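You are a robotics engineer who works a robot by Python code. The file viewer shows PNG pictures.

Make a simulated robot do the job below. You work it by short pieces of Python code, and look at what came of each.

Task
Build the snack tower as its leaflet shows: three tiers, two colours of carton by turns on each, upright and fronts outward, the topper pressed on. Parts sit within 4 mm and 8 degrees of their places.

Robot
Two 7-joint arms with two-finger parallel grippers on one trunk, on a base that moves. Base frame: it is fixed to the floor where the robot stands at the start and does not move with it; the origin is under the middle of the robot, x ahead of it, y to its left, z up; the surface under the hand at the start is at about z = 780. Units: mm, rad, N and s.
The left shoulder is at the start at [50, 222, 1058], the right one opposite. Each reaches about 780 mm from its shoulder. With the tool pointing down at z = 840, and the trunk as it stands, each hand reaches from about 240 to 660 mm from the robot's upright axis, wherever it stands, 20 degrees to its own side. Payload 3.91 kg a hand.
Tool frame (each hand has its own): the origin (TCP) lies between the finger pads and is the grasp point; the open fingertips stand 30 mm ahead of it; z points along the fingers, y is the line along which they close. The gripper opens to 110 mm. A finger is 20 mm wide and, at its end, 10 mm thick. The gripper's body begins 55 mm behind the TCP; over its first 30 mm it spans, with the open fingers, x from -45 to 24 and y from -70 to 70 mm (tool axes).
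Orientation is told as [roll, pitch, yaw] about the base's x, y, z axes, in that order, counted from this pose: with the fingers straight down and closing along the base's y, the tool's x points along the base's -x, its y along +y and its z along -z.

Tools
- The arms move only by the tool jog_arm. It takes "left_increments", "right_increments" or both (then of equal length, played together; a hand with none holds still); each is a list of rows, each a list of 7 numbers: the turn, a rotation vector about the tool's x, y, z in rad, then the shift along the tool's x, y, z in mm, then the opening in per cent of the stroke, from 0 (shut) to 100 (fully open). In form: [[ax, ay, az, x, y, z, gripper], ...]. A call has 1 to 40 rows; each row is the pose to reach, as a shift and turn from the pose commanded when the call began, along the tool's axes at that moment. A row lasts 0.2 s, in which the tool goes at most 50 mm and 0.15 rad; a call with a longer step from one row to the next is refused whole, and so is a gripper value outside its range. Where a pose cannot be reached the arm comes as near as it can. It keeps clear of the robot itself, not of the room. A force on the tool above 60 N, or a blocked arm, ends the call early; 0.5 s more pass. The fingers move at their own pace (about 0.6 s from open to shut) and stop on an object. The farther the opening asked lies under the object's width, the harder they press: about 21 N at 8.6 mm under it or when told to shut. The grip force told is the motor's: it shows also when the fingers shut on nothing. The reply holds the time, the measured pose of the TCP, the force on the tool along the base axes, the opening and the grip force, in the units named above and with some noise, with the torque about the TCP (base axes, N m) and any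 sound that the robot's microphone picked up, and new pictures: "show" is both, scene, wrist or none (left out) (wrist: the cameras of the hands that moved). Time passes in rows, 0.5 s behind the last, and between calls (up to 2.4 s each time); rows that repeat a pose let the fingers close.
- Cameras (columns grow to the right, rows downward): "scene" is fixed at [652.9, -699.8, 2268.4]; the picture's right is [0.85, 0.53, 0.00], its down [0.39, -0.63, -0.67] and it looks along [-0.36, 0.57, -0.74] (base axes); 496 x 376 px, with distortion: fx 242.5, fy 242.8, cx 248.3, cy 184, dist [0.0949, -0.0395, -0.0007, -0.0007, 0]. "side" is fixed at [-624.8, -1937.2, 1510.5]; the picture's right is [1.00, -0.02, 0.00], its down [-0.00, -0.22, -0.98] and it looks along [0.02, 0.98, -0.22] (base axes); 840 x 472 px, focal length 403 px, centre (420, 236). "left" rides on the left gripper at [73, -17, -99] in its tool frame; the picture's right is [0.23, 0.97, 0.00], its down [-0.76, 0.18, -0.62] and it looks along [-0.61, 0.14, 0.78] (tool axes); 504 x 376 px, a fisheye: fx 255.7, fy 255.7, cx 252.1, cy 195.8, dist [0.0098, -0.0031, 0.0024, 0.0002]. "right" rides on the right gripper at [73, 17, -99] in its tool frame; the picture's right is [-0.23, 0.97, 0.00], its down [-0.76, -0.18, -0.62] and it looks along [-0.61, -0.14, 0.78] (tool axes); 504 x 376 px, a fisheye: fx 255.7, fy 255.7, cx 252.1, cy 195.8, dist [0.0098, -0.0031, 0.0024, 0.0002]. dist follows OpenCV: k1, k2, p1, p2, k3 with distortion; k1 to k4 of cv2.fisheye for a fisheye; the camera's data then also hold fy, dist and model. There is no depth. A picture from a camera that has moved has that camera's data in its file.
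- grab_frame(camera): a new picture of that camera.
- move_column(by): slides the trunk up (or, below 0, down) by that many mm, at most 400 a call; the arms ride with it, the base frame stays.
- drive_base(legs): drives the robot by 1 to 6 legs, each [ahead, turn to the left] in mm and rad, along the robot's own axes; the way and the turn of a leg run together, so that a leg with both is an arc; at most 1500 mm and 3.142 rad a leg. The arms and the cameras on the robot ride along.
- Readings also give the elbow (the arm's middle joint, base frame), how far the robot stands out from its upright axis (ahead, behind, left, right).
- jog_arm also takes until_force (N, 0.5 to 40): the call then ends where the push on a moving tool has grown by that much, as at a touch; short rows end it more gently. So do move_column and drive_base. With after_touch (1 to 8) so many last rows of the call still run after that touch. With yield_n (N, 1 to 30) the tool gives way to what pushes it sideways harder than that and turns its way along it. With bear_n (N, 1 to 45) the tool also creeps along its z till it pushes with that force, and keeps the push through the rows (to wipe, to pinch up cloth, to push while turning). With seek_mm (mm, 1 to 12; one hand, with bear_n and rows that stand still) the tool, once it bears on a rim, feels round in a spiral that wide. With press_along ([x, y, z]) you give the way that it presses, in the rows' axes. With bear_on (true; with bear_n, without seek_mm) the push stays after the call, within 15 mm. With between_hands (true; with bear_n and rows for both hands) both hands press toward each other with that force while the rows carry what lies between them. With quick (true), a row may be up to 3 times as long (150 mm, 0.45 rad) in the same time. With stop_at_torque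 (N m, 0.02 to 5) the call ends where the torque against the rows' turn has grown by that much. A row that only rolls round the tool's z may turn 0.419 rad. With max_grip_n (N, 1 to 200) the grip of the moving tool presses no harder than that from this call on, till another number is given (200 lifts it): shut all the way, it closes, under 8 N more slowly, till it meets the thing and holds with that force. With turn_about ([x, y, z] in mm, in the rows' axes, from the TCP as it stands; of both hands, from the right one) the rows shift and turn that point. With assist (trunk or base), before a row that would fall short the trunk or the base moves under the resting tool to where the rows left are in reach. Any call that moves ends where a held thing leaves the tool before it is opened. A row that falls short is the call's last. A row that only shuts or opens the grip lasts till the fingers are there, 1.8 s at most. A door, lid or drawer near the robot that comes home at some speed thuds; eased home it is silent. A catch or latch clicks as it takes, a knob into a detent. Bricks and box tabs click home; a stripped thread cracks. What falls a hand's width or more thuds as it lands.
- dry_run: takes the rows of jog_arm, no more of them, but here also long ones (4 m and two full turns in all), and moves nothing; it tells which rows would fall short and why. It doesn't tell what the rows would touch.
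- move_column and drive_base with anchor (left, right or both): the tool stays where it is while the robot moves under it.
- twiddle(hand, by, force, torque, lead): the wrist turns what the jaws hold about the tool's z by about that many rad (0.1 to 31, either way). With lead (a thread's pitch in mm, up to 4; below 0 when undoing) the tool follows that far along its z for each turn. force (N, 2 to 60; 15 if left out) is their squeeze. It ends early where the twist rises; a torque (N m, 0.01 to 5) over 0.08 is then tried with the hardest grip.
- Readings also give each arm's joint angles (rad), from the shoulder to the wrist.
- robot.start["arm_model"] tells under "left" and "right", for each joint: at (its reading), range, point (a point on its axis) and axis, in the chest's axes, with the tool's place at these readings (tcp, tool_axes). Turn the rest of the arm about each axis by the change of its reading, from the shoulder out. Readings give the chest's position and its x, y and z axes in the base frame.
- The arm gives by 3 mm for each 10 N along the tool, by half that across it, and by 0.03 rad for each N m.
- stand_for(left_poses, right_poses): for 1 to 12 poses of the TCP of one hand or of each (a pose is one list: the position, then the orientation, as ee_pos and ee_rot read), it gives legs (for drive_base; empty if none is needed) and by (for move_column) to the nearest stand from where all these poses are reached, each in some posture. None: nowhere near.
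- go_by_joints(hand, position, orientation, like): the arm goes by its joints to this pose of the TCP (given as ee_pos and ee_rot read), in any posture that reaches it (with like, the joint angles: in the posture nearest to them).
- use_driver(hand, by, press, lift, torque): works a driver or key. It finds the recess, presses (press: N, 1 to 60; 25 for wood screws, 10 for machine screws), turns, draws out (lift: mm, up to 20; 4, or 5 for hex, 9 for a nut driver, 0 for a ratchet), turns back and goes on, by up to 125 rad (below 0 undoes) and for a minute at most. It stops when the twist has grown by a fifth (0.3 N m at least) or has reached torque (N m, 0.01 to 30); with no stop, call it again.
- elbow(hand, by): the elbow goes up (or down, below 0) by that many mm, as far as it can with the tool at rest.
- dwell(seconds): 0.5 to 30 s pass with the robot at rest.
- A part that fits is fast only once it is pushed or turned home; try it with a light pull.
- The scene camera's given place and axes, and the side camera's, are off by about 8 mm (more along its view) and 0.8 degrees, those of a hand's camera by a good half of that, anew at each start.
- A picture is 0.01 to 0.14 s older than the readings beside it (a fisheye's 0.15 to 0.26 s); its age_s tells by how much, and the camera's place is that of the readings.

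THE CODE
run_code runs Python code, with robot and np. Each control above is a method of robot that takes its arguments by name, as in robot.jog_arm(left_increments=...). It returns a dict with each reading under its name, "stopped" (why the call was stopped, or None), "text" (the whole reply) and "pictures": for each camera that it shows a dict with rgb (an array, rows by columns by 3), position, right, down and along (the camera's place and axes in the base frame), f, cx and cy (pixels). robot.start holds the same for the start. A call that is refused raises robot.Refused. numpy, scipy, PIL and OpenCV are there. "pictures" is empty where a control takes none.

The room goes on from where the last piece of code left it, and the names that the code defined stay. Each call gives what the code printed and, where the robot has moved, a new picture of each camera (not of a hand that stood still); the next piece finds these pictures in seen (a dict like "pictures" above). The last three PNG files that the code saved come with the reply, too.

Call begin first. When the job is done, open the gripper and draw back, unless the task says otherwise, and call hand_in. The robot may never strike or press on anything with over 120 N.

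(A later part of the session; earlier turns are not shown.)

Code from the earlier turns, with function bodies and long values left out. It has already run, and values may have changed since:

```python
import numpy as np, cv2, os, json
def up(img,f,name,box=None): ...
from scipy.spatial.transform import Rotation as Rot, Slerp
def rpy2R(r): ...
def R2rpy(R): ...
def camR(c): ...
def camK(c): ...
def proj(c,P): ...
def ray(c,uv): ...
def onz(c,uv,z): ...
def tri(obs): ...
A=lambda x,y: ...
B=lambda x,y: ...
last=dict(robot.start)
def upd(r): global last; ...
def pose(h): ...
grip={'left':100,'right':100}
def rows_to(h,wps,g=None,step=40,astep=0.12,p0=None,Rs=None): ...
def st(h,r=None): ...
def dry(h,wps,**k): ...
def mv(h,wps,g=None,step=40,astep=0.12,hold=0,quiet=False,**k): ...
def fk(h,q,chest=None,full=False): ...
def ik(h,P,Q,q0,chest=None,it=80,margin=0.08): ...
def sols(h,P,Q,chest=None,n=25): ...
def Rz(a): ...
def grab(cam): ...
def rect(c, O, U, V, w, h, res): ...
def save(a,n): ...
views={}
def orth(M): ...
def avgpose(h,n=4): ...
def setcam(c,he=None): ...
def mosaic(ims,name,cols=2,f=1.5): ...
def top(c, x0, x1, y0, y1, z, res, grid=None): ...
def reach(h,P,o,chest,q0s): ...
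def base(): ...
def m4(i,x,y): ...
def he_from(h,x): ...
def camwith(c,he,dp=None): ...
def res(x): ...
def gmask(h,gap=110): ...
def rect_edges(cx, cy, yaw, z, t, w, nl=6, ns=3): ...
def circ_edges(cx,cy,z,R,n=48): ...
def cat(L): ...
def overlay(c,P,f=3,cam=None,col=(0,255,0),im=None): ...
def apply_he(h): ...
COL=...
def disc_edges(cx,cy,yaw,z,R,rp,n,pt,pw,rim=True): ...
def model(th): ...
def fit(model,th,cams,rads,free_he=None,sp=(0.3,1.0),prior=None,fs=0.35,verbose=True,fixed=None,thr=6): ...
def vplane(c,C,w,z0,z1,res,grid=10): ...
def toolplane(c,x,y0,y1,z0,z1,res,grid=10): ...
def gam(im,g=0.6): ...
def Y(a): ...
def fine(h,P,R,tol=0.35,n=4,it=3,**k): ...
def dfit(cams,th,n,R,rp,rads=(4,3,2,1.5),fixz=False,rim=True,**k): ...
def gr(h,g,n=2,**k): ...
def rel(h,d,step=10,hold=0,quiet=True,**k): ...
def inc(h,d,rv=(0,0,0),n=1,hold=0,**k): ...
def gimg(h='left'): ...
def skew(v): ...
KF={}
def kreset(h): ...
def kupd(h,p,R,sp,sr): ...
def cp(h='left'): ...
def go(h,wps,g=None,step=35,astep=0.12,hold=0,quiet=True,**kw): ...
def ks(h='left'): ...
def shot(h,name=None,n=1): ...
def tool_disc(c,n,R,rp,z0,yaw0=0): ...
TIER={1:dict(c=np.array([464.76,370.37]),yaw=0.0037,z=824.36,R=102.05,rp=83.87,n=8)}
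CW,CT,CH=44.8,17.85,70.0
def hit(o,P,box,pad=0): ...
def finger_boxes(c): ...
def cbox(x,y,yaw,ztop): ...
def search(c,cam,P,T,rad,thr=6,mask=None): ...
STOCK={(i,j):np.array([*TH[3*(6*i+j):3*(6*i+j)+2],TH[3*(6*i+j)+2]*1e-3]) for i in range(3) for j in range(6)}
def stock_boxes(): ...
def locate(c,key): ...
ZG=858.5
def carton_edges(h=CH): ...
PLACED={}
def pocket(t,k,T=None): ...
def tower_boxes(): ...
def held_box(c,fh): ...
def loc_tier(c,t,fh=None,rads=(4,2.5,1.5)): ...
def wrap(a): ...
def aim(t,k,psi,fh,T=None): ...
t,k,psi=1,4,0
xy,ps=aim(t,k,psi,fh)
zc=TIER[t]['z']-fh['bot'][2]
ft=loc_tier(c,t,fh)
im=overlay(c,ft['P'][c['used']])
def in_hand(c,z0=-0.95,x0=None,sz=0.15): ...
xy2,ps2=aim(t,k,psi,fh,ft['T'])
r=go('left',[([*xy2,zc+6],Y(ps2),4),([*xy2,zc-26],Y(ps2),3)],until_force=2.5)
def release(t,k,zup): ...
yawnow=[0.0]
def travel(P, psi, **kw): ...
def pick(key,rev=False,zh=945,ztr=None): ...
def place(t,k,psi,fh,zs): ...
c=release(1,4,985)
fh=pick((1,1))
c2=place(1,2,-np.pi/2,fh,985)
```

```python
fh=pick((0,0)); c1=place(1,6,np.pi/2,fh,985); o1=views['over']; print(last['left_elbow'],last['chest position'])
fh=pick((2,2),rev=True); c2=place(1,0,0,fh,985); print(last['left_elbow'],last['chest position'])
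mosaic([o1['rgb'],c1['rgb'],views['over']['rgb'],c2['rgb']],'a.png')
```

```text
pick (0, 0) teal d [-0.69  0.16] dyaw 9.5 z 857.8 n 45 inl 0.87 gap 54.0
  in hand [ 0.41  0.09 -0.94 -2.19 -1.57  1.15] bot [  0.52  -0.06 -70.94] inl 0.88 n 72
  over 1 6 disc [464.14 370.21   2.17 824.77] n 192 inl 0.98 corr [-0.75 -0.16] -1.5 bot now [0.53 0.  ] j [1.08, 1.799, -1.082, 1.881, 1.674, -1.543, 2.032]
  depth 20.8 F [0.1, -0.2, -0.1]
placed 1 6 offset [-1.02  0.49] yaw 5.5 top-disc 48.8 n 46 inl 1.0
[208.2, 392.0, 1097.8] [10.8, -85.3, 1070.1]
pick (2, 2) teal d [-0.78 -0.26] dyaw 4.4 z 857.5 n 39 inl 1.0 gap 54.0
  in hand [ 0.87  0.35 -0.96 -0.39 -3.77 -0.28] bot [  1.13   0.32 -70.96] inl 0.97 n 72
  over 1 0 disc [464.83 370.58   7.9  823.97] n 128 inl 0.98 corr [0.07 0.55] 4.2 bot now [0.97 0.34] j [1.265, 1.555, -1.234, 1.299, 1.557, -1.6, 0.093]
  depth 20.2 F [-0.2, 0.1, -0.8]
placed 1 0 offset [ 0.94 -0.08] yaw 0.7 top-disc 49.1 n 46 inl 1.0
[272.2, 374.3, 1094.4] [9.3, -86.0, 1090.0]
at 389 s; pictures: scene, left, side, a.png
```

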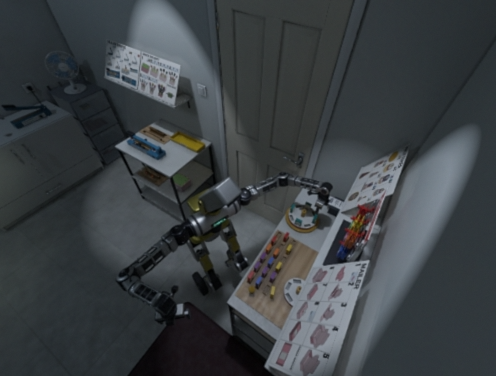

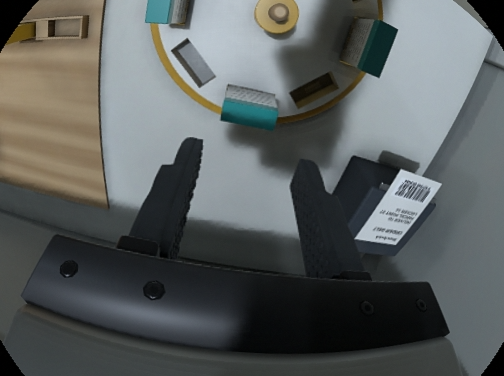

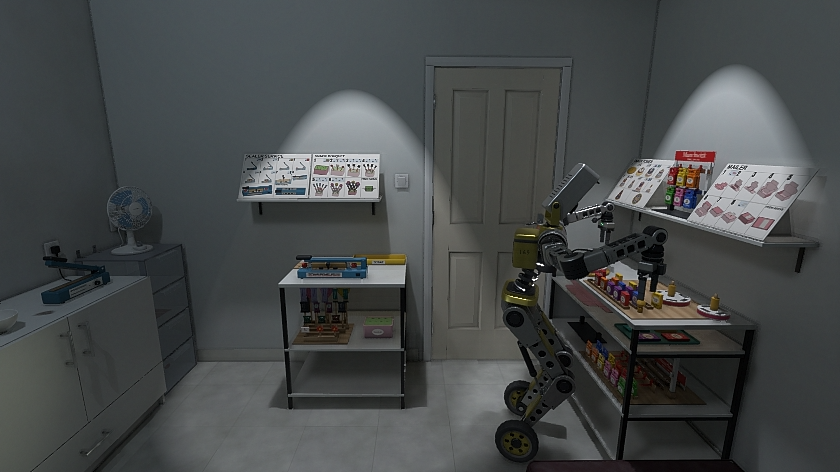

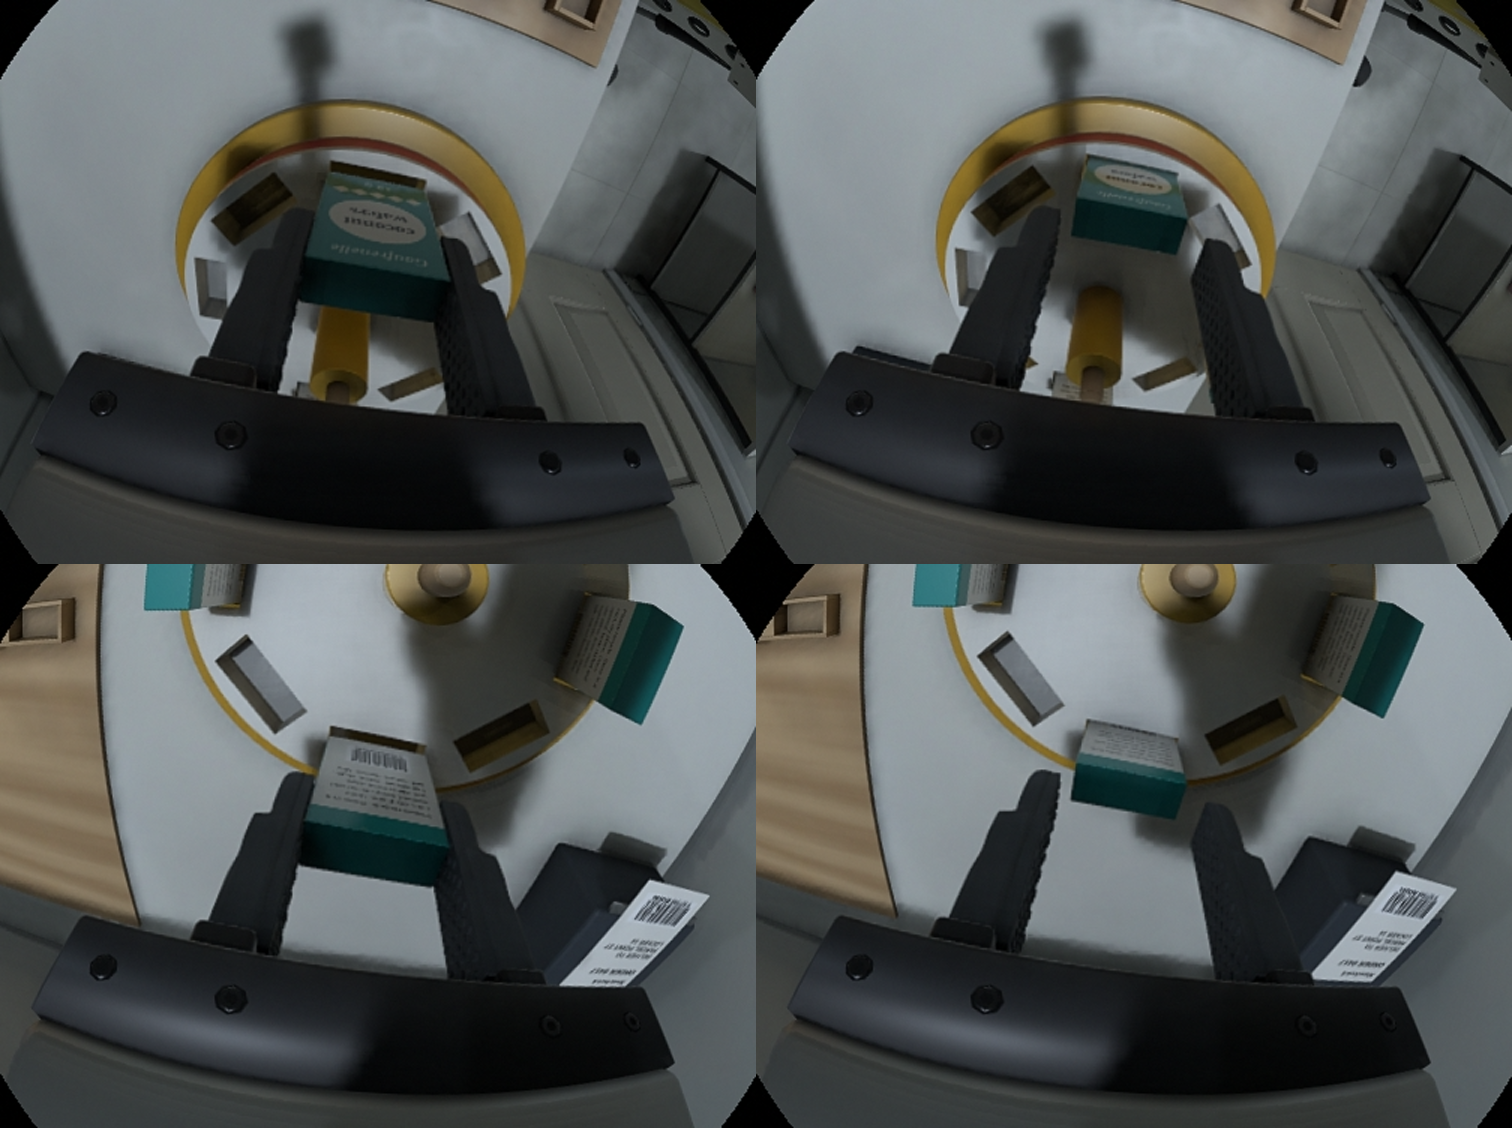

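```python
fh=pick((0,3)); c1=place(1,3,-np.pi/4,fh,985); o1=views['over']; print(last['left_elbow'],last['chest position'])
fh=pick((0,4)); c2=place(1,5,np.pi/4,fh,985); print(last['left_elbow'],last['chest position'])
mosaic([o1['rgb'],c1['rgb'],views['over']['rgb'],c2['rgb']],'a.png')
```

```text
pick (0, 3) purple d [-1.05 -0.16] dyaw -3.3 z 858.3 n 46 inl 0.96 gap 53.8
  in hand [ 1.19  0.37 -0.95  0.2   6.79  0.38] bot [  0.71   0.38 -70.95] inl 0.96 n 72
  over 1 3 disc [464.58 370.54   1.48 824.55] n 77 inl 0.94 corr [-0.05  0.3 ] -2.2 bot now [0.92 0.45] j [1.415, 2.053, -1.485, 1.677, 1.637, -1.506, -0.806]
  depth 21.6 F [0.8, -1.2, -0.4]
placed 1 3 offset [-0.41 -0.07] yaw 1.4 top-disc 47.7 n 46 inl 1.0
[121.3, 402.1, 1114.8] [11.5, -85.9, 1089.8]
pick (0, 4) purple d [-0.3  -1.18] dyaw -2.7 z 858.2 n 46 inl 0.91 gap 53.6
  in hand [ 0.99  0.14 -1.   -1.54  4.26 -0.29] bot [  0.69   0.03 -71.  ] inl 0.89 n 71
  over 1 5 disc [464.62 370.76   4.06 824.69] n 74 inl 0.95 corr [-0.12  0.37] 0.4 bot now [0.76 0.12] j [1.407, 1.997, -1.428, 2.044, 1.627, -1.538, 1.189]
  depth 20.8 F [0.0, -0.6, 1.0]
placed 1 5 offset [-0.5   1.24] yaw -1.6 top-disc 48.5 n 43 inl 0.91
[141.7, 404.5, 1101.8] [11.2, -84.6, 1083.8]
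at 439 s; pictures: scene, left, side, a.png
```

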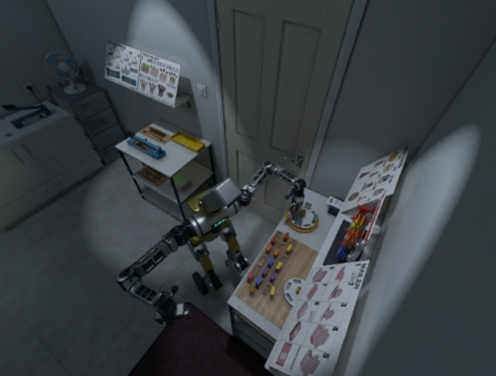

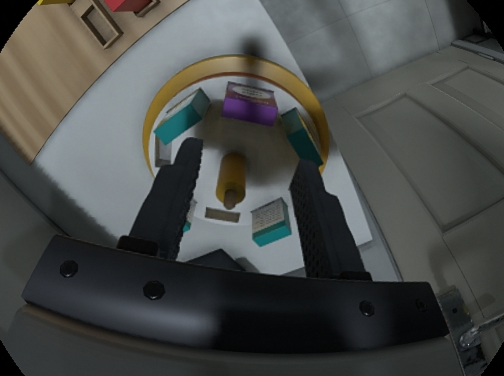

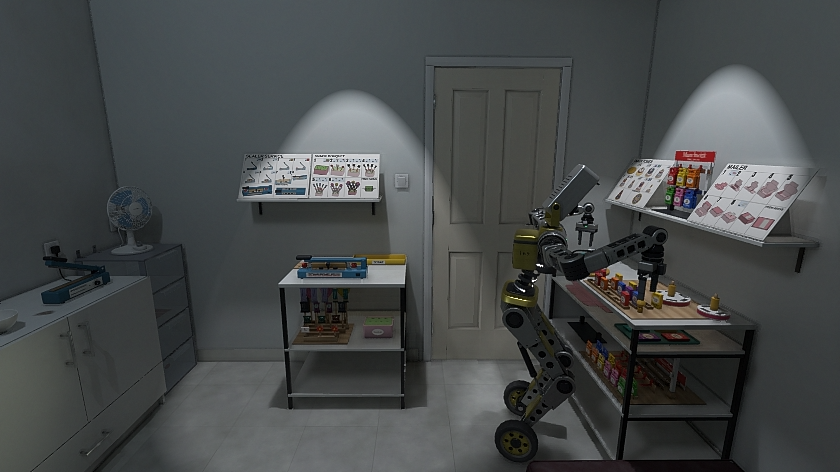

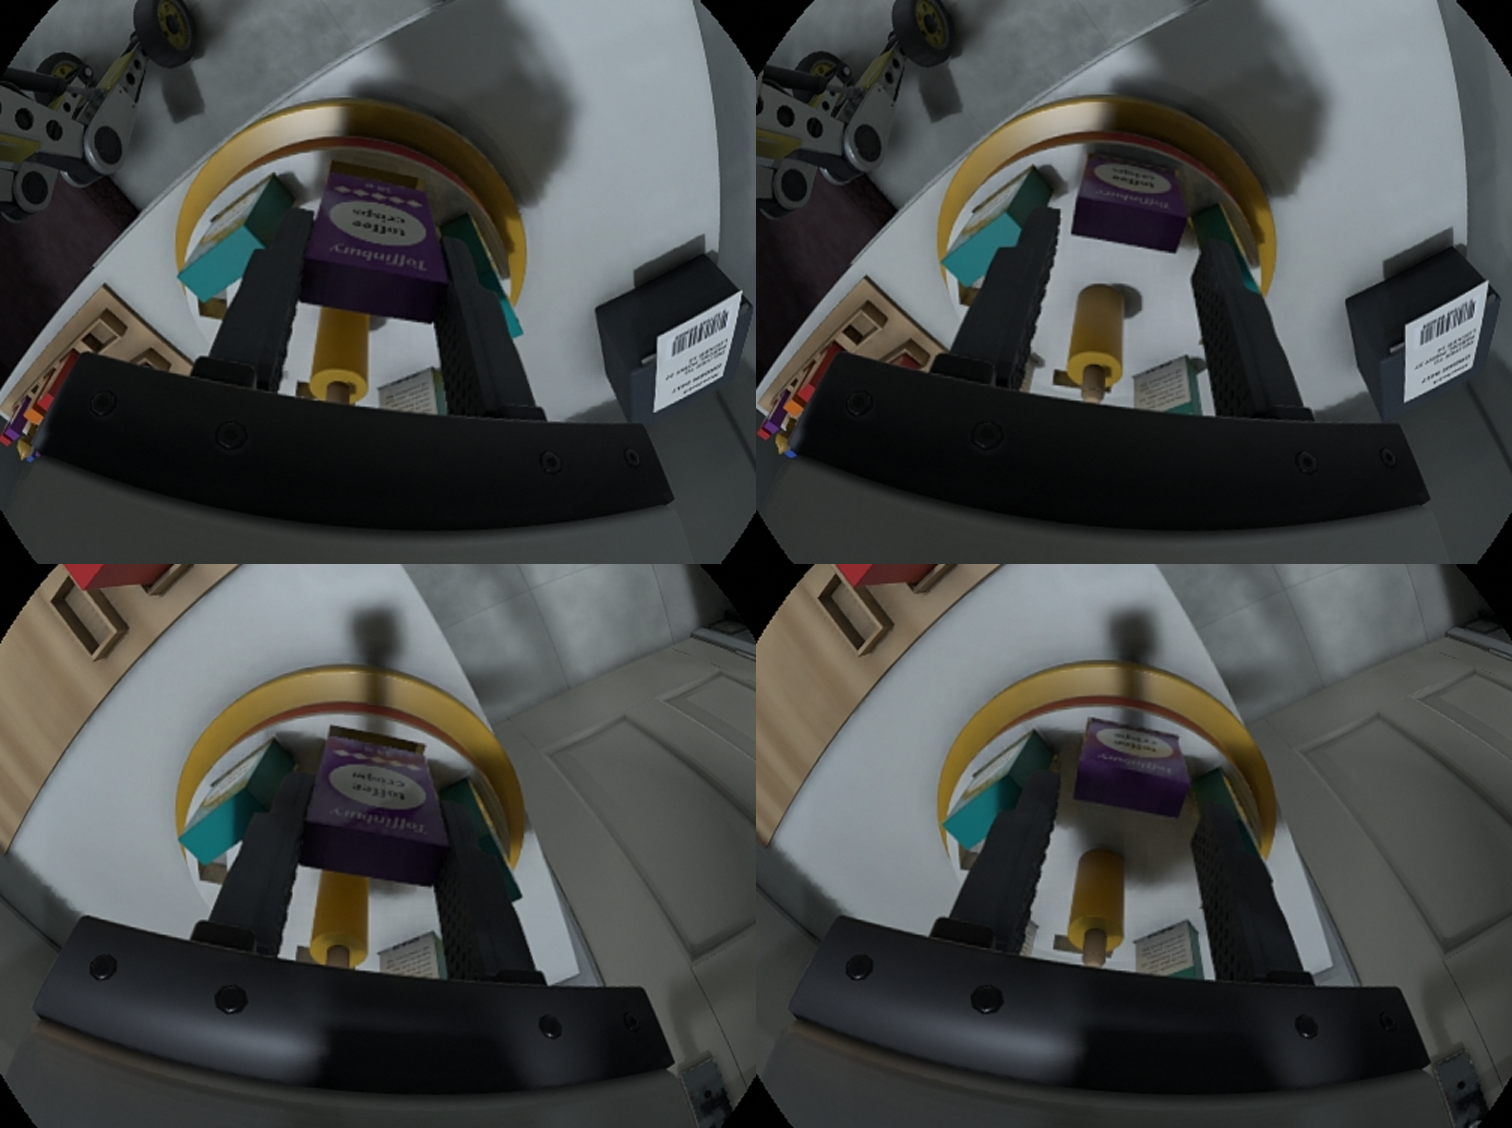

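```python
fh=pick((1,4)); c1=place(1,1,-3*np.pi/4,fh,985); print(last['left_elbow'],last['chest position'])
fh=pick((2,4)); c2=place(1,7,3*np.pi/4,fh,985); print(last['left_elbow'],last['chest position'])
grip['left']=100; travel([510,371,1000],0); c3=shot('left','tier1top')
mosaic([c1['rgb'],c2['rgb']],'a.png'); up(c3['rgb'],3,'b.png')
```

```text
pick (1, 4) purple d [-0.68 -0.5 ] dyaw -8.4 z 858.1 n 44 inl 0.89 gap 53.7
  in hand [ 0.5   0.37 -0.94  0.3   4.7  -0.14] bot [  0.17   0.39 -70.94] inl 0.93 n 72
  over 1 1 disc [465.22 371.13   4.64 824.19] n 59 inl 0.69 corr [0.4  0.81] 0.9 bot now [0.65 0.25] j [1.267, 1.634, -1.271, 1.194, 1.592, -1.576, -2.442]
  depth 20.9 F [-0.6, 0.3, -0.5]
placed 1 1 offset [0.73 0.65] yaw -1.8 top-disc 49.1 n 46 inl 1.0
[252.1, 378.3, 1097.1] [10.6, -84.3, 1089.6]
pick (2, 4) purple d [0.39 0.1 ] dyaw 2.0 z 857.5 n 46 inl 0.98 gap 53.4
  in hand [ 0.81  0.24 -1.   -0.86  7.78 -0.25] bot [  0.27   0.18 -70.99] inl 0.93 n 71
  over 1 7 disc [464.82 370.1    5.37 824.04] n 60 inl 0.95 corr [ 0.16 -0.17] 1.7 bot now [ 0.29 -0.13] j [1.33, 1.607, -1.346, 1.578, 1.578, -1.559, 2.679]
  depth 21.0 F [0.7, -0.2, -0.5]
placed 1 7 offset [-0.54  0.02] yaw 3.6 top-disc 48.1 n 46 inl 1.0
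[252.4, 380.5, 1101.7] [10.4, -86.5, 1098.2]
at 499 s; pictures: scene, left, side, a.png, b.png
```

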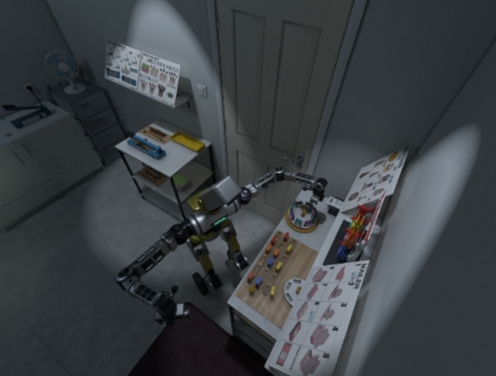

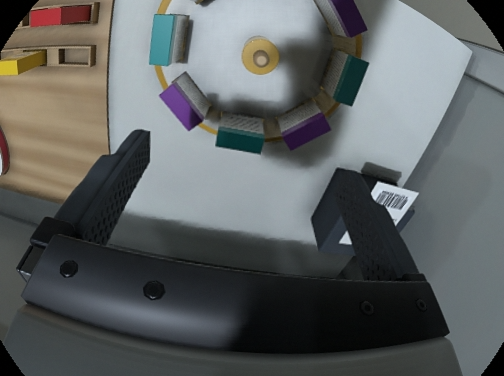

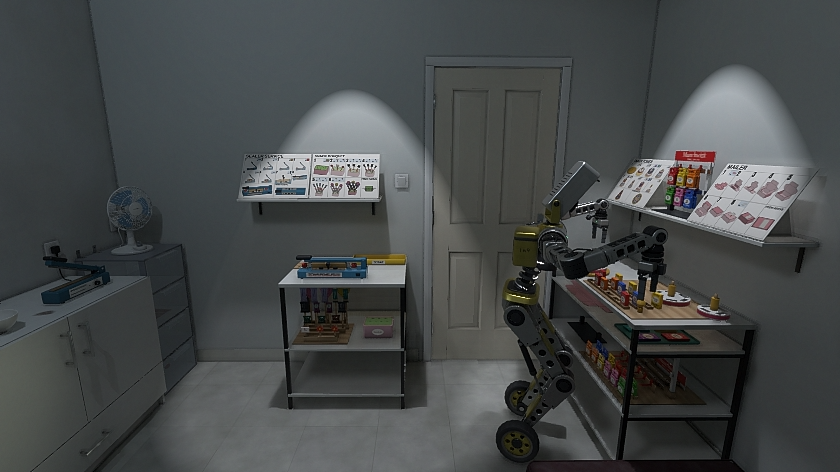

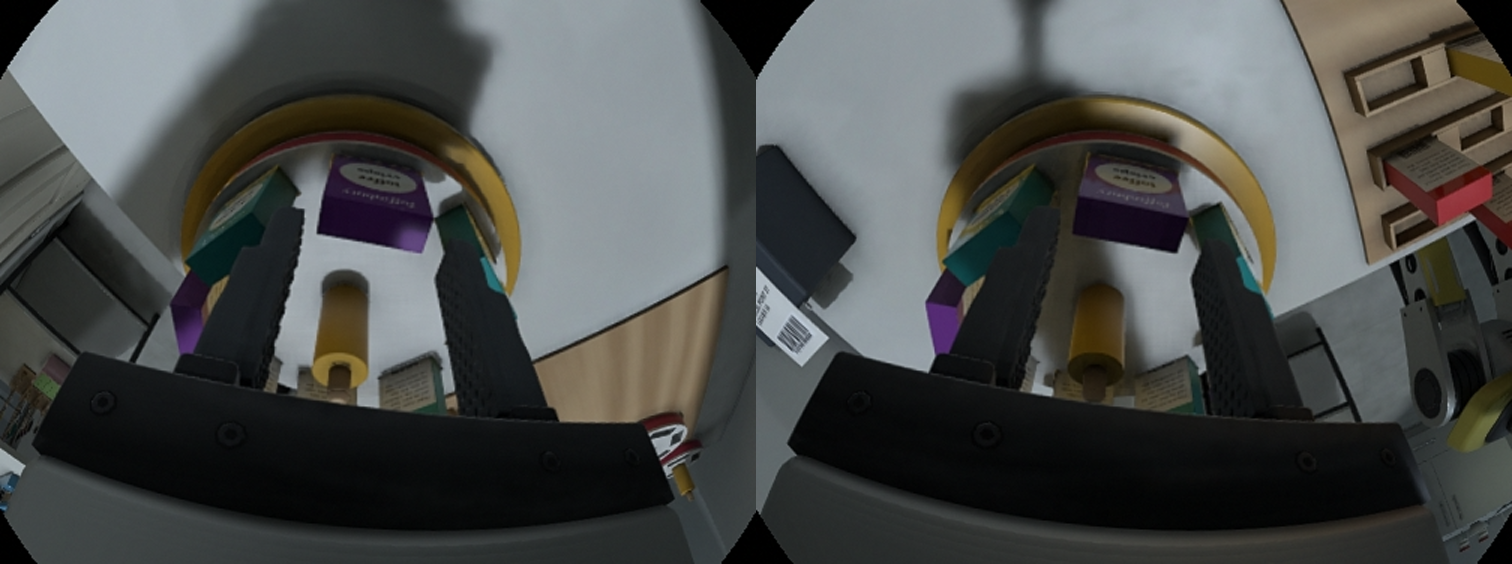

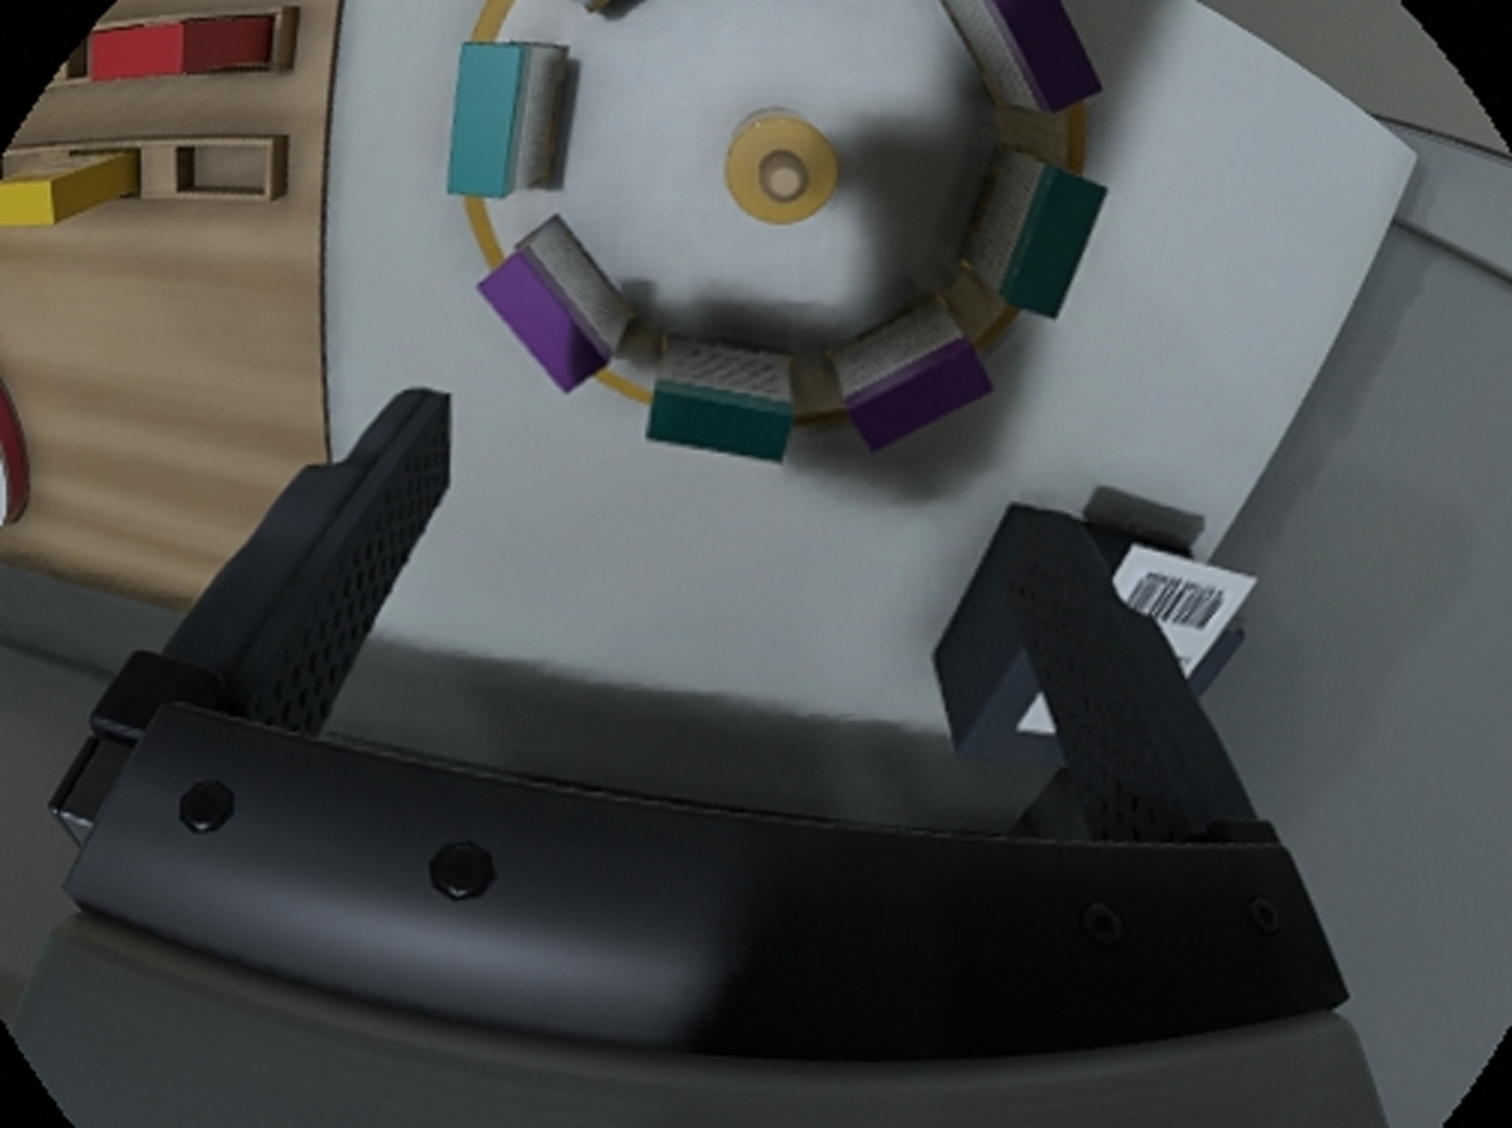

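```python
grip['left']=55
travel([540,100,960],0); travel([585,-120,910],0)
dry('left',[([590,-125,860],Y(0)),([652.3,-125.1,850],Y(0))])
go('left',[([590,-125,860],Y(0),15),([632,-125,858],Y(0),10)]); ks(); print(last['left_elbow'],last['left_joint angles'])
c=shot('left','d2a'); c['boxes']=[(np.array([652.3,-125.1,850]),np.eye(3),[13,13,38])]
f=dfit([c],[652.3,-125.1,-17,812.2],6,79.96,60.84,sp=(.001,1)); print(f['th'],f['n'],f['med'],f['inl'])
```

```text
every row is in reach
cmd [ 631.94 -125.02  857.99] [ 0.02  0.07 -0.07] sd [0.31 0.25 0.34 0.72 0.9  0.72] | read [631.7, -125.1, 858.0] [0.001, 0.001, 0.0] F [-0.5, 0.5, -0.7]
[425.3, 77.6, 1042.5] [1.353, 0.309, -1.25, 0.841, 1.248, -1.618, 0.84]
[ 653.02 -125.35  -15.76  811.82] 89 0.1601605428406111 0.9662921348314607
at 506 s; pictures: scene, left, side
```

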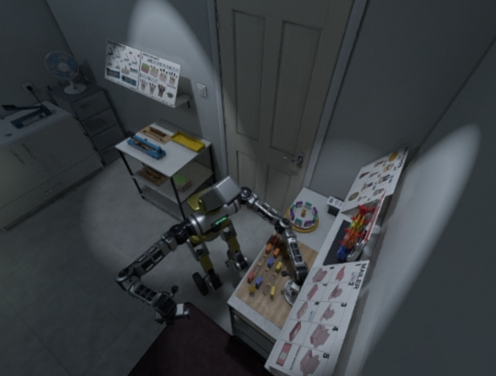

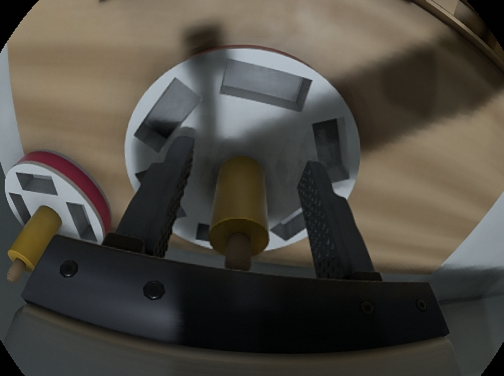

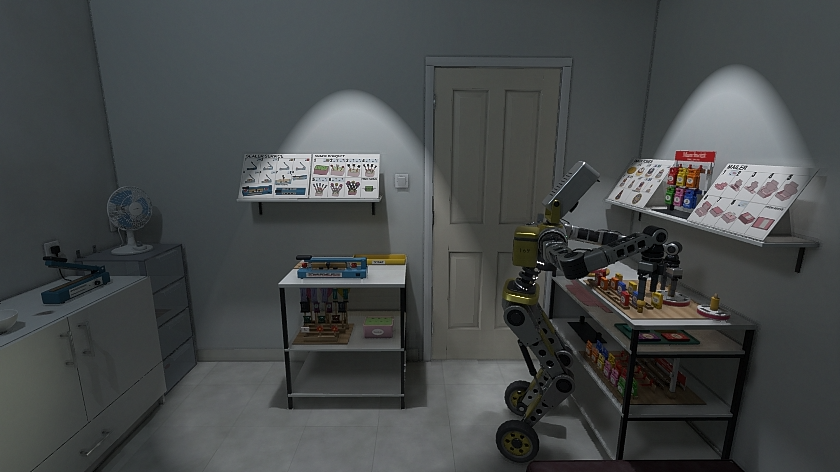

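```python
go('left',[([652.8,-125.4,850],Y(0))],step=5); ks()
gr('left',30); gr('left',0,3); st('left')
r=go('left',[([652.8,-125.4,868],Y(0),5)]); st('left')
assert 28<last['left_finger_gap']<31
r=go('left',[([630,-60,870],Y(0)),([625,80,870],Y(0)),([572,175,872],Y(0))],step=22); ks()
r=go('left',[([565,175,985],Y(0))],step=20); ks()
c=shot('left','d2b'); c['boxes']=[]; print(last['left_mean force'])
def tool_disc(c,n,R,rp,z0,yaw0=0):
    cc=dict(c); cc['tp']=np.zeros(3); cc['tR']=Y(0); setcam(cc); cc['boxes']=[(np.array([0,0,z0+38.]),np.eye(3),[13,13,38])]
    P0_,T0_=cat([disc_edges(0,0,0,0,R,rp,n,20.05,46.97),circ_edges(0,0,0,R,100)])
    def m(t):
        Q=Rot.from_rotvec(t[3:]*1e-3).as_matrix(); return P0_@Q.T+t[:3],T0_@Q.T
    f=fit(m,[0,0,z0,0,0,yaw0],[cc],(4,3,2,1.5),sp=(.001,.001),prior=[10,10,10,50,50,100],verbose=False)
    f['P']=m(f['th'])[0]; f['cc']=cc; return f
fd=tool_disc(c,6,79.96,60.84,-38,-15); print(fd['th'],fd['sd'][:6],fd['n'],fd['inl'])
```

```text
cmd [ 652.77 -125.39  850.02] [-0.01  0.01 -0.03] sd [0.29 0.24 0.32 0.73 0.91 0.73] | read [652.6, -125.3, 850.1] [0.001, -0.001, 0.0] F [0.8, -0.5, -0.1]
left pos [652.6, -125.1, 850.1] rot [0.001, -0.001, 0.0] F [-0.3, -1.3, 0.6] gap 29.1 gF 20.5 elb [422.2, 50.3, 1047.1] stop None t 509.1
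left pos [653.2, -124.3, 868.5] rot [0.001, -0.001, 0.002] F [0.5, -0.1, -1.2] gap 29.1 gF 20.5 elb [423.2, 50.5, 1056.0] stop None t 510.3
cmd [571.93 175.   872.1 ] [ 0.19 -0.08 -0.  ] sd [0.25 0.22 0.27 0.75 0.92 0.75] | read [571.3, 175.0, 872.7] [0.003, -0.002, -0.002] F [0.3, -0.3, -0.2]
cmd [564.91 174.89 984.98] [ 0.16 -0.1   0.01] sd [0.25 0.22 0.26 0.76 0.92 0.76] | read [564.2, 173.9, 984.7] [0.003, 0.0, -0.002] F [0.1, -0.2, -1.1]
[-0.06, 0.01, -0.29]
[ -0.05   0.26 -37.86  -5.12  -1.16 -17.13] [0.06 0.08 0.09 2.27 3.18 1.59] 178 0.9831460674157303
at 516 s; pictures: scene, left, side
```

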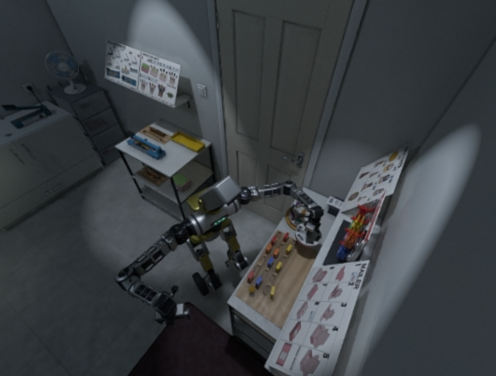

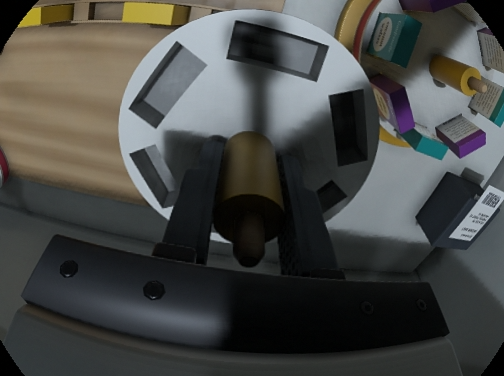

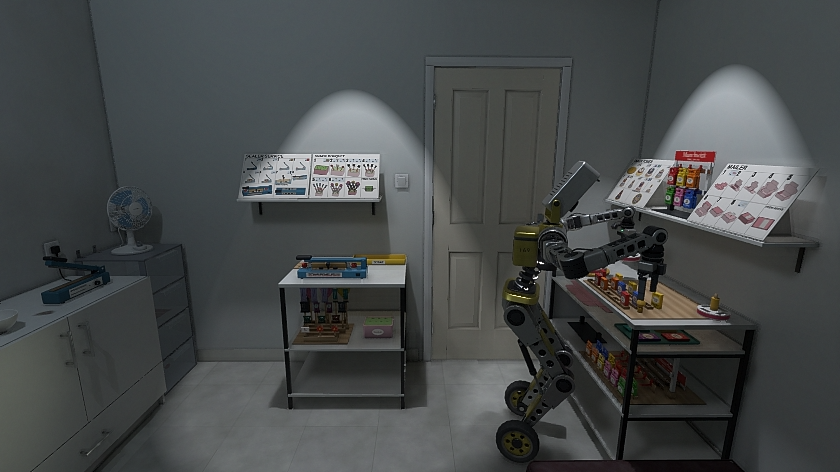

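```python
TIER[1]['c']=np.array([464.75,370.55])
ps=0.0037+0.0171; xy=TIER[1]['c']-fd['th'][:2]-[0,-0.1]
go('left',[([*xy,985],Y(ps))],step=22); ks()
go('left',[([*xy,978],Y(ps))],step=3.5); ks()
go('left',[([*xy,970],Y(ps))],step=4); ks()
r=go('left',[([*xy,934],Y(ps),3)],until_force=4); print(r['stopped']); ks()
upd(robot.dwell(seconds=0.5)); print(last['left_mean force'],last['left_moment'])
```

```text
cmd [464.71 370.33 984.8 ] [-0.22 -0.37 20.85] sd [0.29 0.23 0.31 0.74 0.91 0.74] | read [464.3, 369.5, 983.9] [-0.001, -0.004, 0.017] F [-0.4, 0.4, -1.0]
cmd [464.77 370.32 977.99] [ 0.01 -0.01 20.88] sd [0.28 0.22 0.29 0.75 0.92 0.75] | read [464.7, 369.6, 977.9] [0.001, -0.002, 0.017] F [-0.9, 0.3, -1.0]
cmd [464.73 370.38 969.93] [-0.08 -0.06 20.89] sd [0.26 0.22 0.27 0.77 0.94 0.76] | read [464.3, 370.3, 969.5] [0.001, -0.004, 0.017] F [-0.5, -0.7, -1.3]
stopped in row 11 (left hand): the force on the tool changed by as much as was asked; the commanded pose now lies on the row's line, as far along as the tool got
cmd [464.95 370.42 942.6 ] [-0.08 -0.04 20.79] sd [0.36 0.34 0.7  0.77 0.94 0.75] | read [465.5, 370.5, 942.6] [0.001, -0.003, 0.014] F [0.8, 1.1, 0.9]
[0.44, 0.03, 0.31] [0.03, 0.01, 0.0]
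at 523 s; pictures: scene, left, side
```

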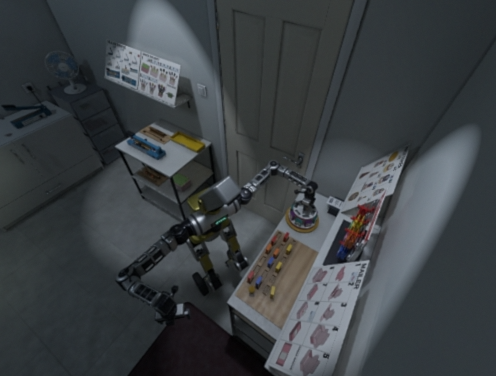

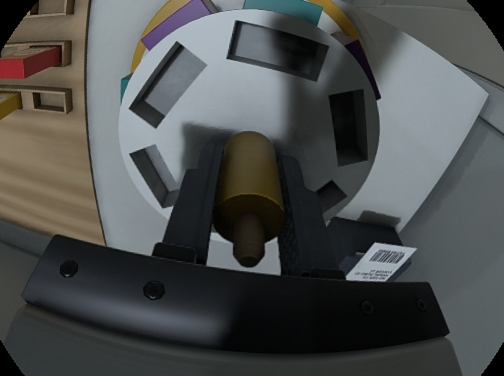

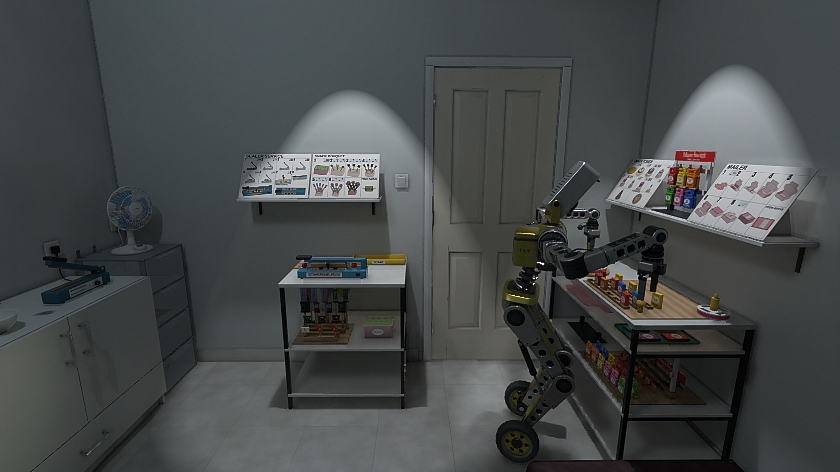

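```python
r=go('left',[([*xy,932],Y(ps),1.5)],until_force=9); ks()
gr('left',45,3); go('left',[([*xy,1022],Y(ps))],step=20); gr('left',100,3)
print(last['chest position'],last['trunk travel left (down, up)'])
r=upd(robot.move_column(by=1165-last['chest position'][2],anchor='left')); st('left'); print(last['chest position'],last['left_joint angles'])
kreset('left'); cs=[]
for i,(P,a) in enumerate([([475,360,1030],0.4),([470,371,1025],0),([465,355,1025],-1.57),([450,371,1025],-2.9),([465,385,1025],1.4)]):
    travel(P,a); ks(); c=shot('left',f't2_{i}'); c['boxes']=[(np.array([464.7,370.5,943.]),np.eye(3),[13,13,38])]; cs.append(c)
f=dfit(cs[1:],[464.8,370.5,3.7,905],6,79.96,60.84,sp=(.5,2.5)); print(f['th'],f['sd'][:4],f['n'],f['med'],f['inl']); print(f['dp'])
mosaic([c['rgb'] for c in cs[1:]],'a.png')
```

```text
cmd [465.11 370.42 942.61] [-0.08 -0.03 20.74] sd [0.4  0.4  0.71 0.76 0.94 0.74] | read [465.5, 370.4, 942.6] [0.001, -0.003, 0.014] F [-1.5, 0.2, 0.0]
[10.9, -85.9, 1099.0] [-340.0, 143.0]
left pos [466.1, 371.0, 1020.0] rot [-0.001, -0.002, 0.014] F [0.3, -0.4, -0.2] gap 110.0 gF 0.0 elb [177.8, 397.7, 1187.4] stop None t 529.9
[10.4, -85.8, 1161.7] [1.272, 1.85, -1.206, 1.653, 1.656, -1.639, 0.187]
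cmd [ 474.66  360.18 1030.64] [ -0.18   1.74 404.83] sd [0.55 0.55 0.55 3.12 3.12 3.12] | read [474.3, 360.3, 1031.2] [0.0, 0.003, 0.408] F [0.2, -0.2, -0.8]
cmd [ 469.69  370.65 1025.13] [-1.51  1.53 -1.1 ] sd [0.44 0.44 0.44 2.46 2.46 2.46] | read [469.1, 370.0, 1025.4] [-0.004, 0.004, -0.003] F [0.1, 0.1, 0.3]
cmd [ 465.02  354.95 1024.95] [   -1.38     0.57 -1570.54] sd [0.38 0.38 0.38 2.1  2.1  2.1 ] | read [465.1, 354.8, 1024.8] [-0.005, 0.002, -1.572] F [0.5, -0.7, 0.1]
cmd [ 450.06  371.17 1025.07] [   -0.67    -0.02 -2899.87] sd [0.34 0.34 0.35 1.87 1.87 1.87] | read [450.3, 371.8, 1025.3] [-0.003, 0.0, -2.899] F [0.4, 0.5, -0.5]
cmd [ 465.08  385.11 1025.02] [  -0.27   -0.55 1400.25] sd [0.28 0.28 0.28 1.47 1.47 1.47] | read [465.6, 385.8, 1025.1] [-0.002, -0.004, 1.402] F [0.7, 0.3, -0.7]
[465.53 369.84  -1.44 904.44] [0.29 0.29 1.53 0.27] 578 0.09081854178407076 0.9844290657439446
[[-0.29  0.01  0.1   0.26  0.43 -0.29]
 [ 0.04  0.04 -0.06  0.18  0.2   0.15]
 [ 0.12  0.06  0.07  0.13 -0.14 -0.24]
 [ 0.13 -0.1  -0.11  0.37 -0.63  0.44]]
at 549 s; pictures: scene, right, left, side, a.png
```

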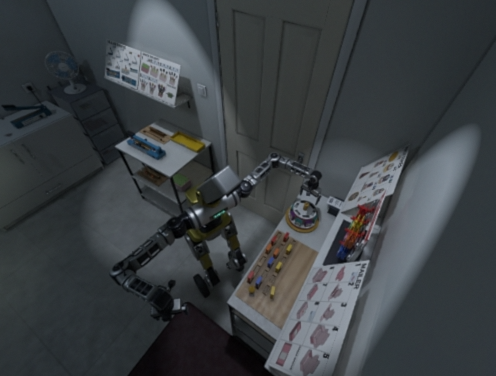

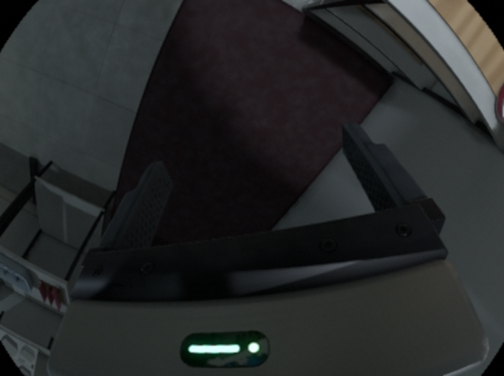

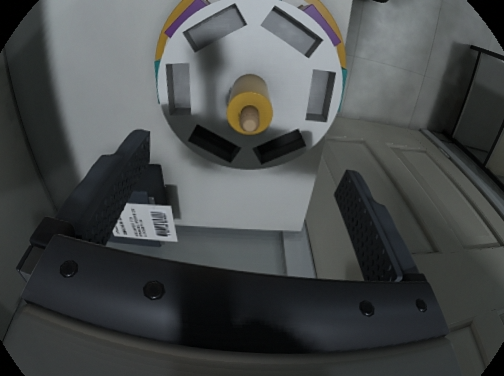

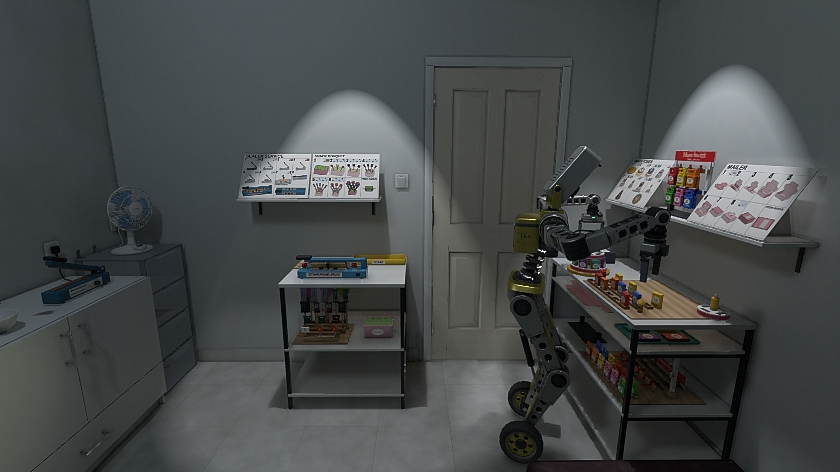

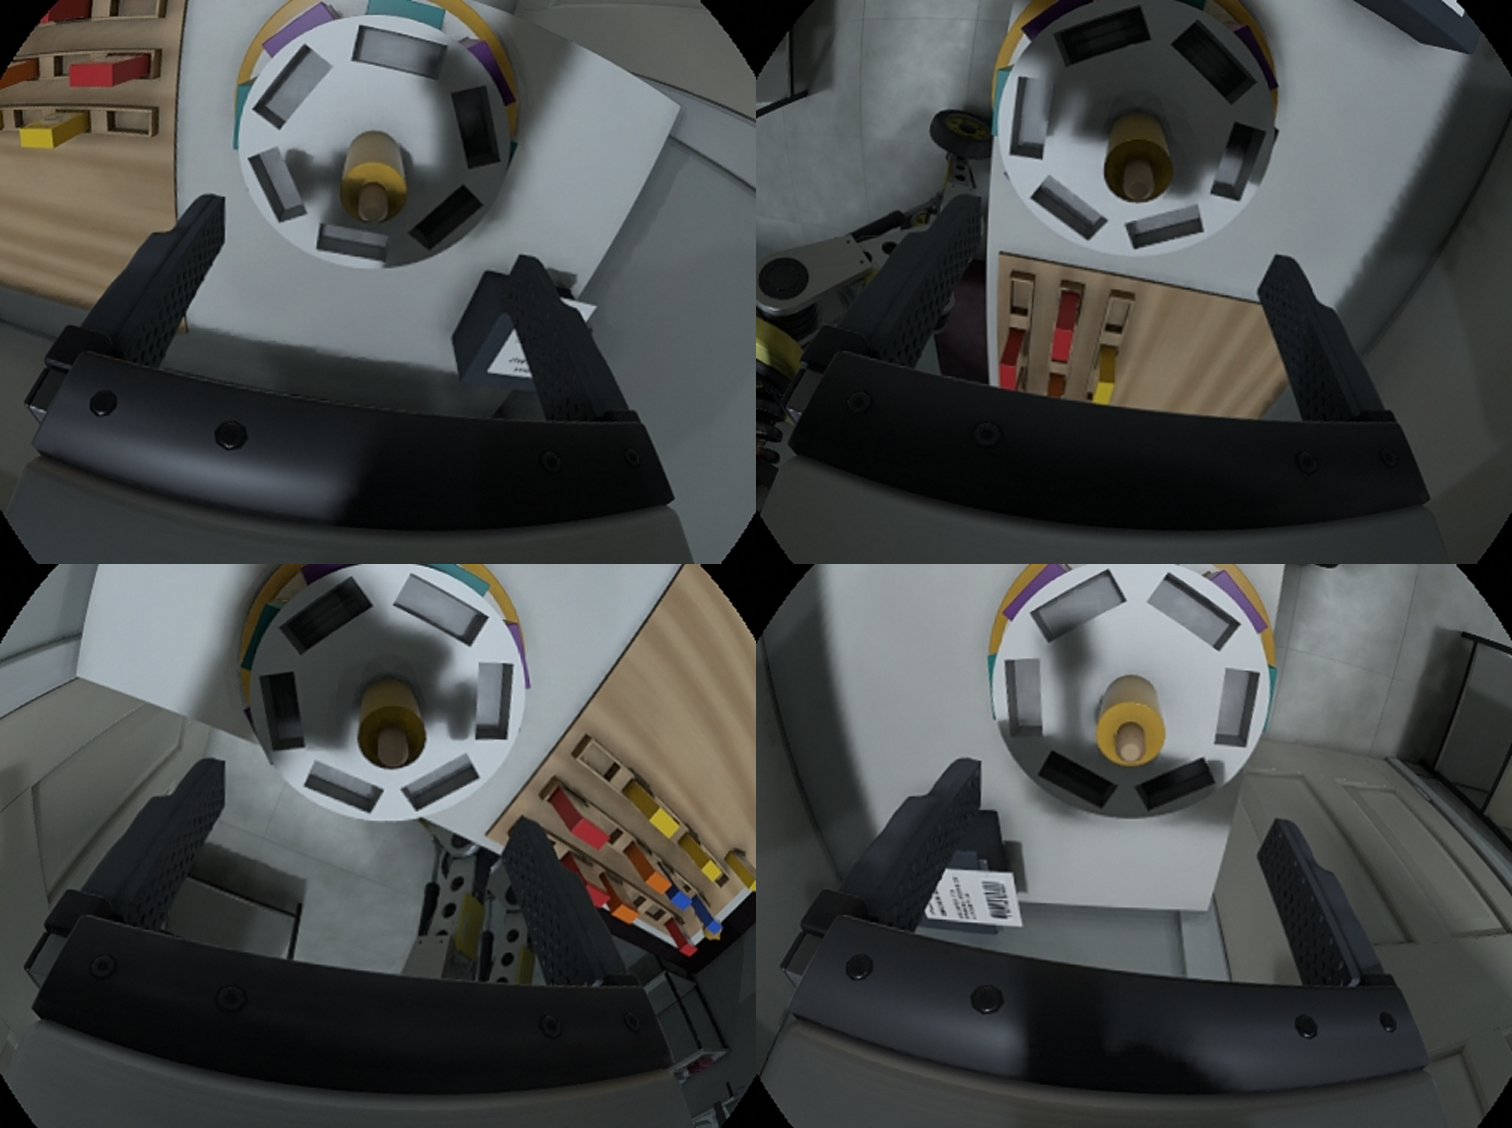

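```python
TIER[2]=dict(c=f['th'][:2].copy(),yaw=f['th'][2]*1e-3,z=f['th'][3],R=79.96,rp=60.84,n=6)
def place(t,k,psi,fh,zs):
    xy,ps=aim(t,k,psi,fh); zc=TIER[t]['z']-fh['bot'][2]
    p,R=cp()
    if p[2]<zs-2: go('left',[([p[0],p[1],zs],R)])
    travel([*xy,zs],ps)
    r=go('left',[([*xy,zc+22],Y(ps),20),([*xy,zc+11],Y(ps),3.7)]); assert not r['stopped'],r['stopped']
    c=shot('left','over'); ft=loc_tier(c,t,fh); f2=in_hand(c)
    xy2,ps2=aim(t,k,psi,fh,ft['T'])
    print('  over',t,k,'disc',ft['th'],'n',ft['n'],'inl',round(ft['inl'],2),'corr',xy2-xy,round((ps2-ps)*1e3,1),'bot now',f2['bot'][:2],'j',last['left_joint angles'])
    assert np.linalg.norm(xy2-xy)<2.5 and ft['inl']>0.65 and ft['n']>35 and np.linalg.norm(f2['bot'][:2]-fh['bot'][:2])<1.2
    zc=ft['T']['z']-fh['bot'][2]
    go('left',[([*xy2,zc+6],Y(ps2))])
    r=go('left',[([*xy2,zc-20.2],Y(ps2),2.4)],until_force=2.5); dep=zc-cp()[0][2]
    upd(robot.dwell(seconds=0.5))
    print('  depth',round(dep,1),'F',last['left_mean force'],bool(r['stopped']))
    assert 19<dep<23.5,dep
    f3=in_hand(shot('left','in'),sz=3); assert f3['th'][2]<2.5,f3['th']
    return release(t,k,zs)
travel([470,330,1065],0.7)
fh=pick((2,1)); c1=place(2,3,0,fh,1065); o1=views['over']; print(last['left_elbow'],last['chest position'])
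fh=pick((1,0),rev=True); c2=place(2,0,0,fh,1065); print(last['left_elbow'],last['chest position'])
mosaic([o1['rgb'],c1['rgb'],views['over']['rgb'],c2['rgb']],'a.png')
```

```text
pick (2, 1) yellow d [-0.17  0.27] dyaw -10.0 z 857.6 n 46 inl 0.96 gap 53.5
  in hand [-0.49  0.26 -1.   -0.3   5.64 -1.09] bot [ -0.89   0.24 -71.  ] inl 0.98 n 82
  over 2 3 disc [465.73 370.67  -4.57 904.27] n 148 inl 0.95 corr [0.2  1.02] -3.1 bot now [-0.91  0.27] j [1.382, 2.047, -1.435, 1.88, 1.642, -1.515, 0.19]
  depth 20.1 F [0.08, -0.04, -0.33] False
placed 2 3 offset [0.3 0.2] yaw -7.1 top-disc 49.6 n 46 inl 0.98
[124.1, 403.2, 1192.3] [10.0, -85.0, 1162.2]
pick (1, 0) red d [-0.57 -0.27] dyaw -0.9 z 857.4 n 45 inl 0.98 gap 53.9
  in hand [ 0.29  0.23 -0.93 -0.62 -0.35 -0.98] bot [  0.32   0.18 -70.93] inl 0.99 n 72
  over 2 0 disc [465.27 370.     1.3  904.57] n 191 inl 0.99 corr [-0.26  0.33] 2.7 bot now [0.2  0.28] j [0.97, 1.646, -0.99, 1.408, 1.613, -1.559, 0.124]
  depth 20.3 F [-0.14, -0.31, -0.26] False
placed 2 0 offset [0.17 0.37] yaw -6.7 top-disc 47.5 n 46 inl 0.96
[248.6, 381.8, 1175.2] [10.7, -85.4, 1166.7]
at 608 s; pictures: scene, left, side, a.png
```

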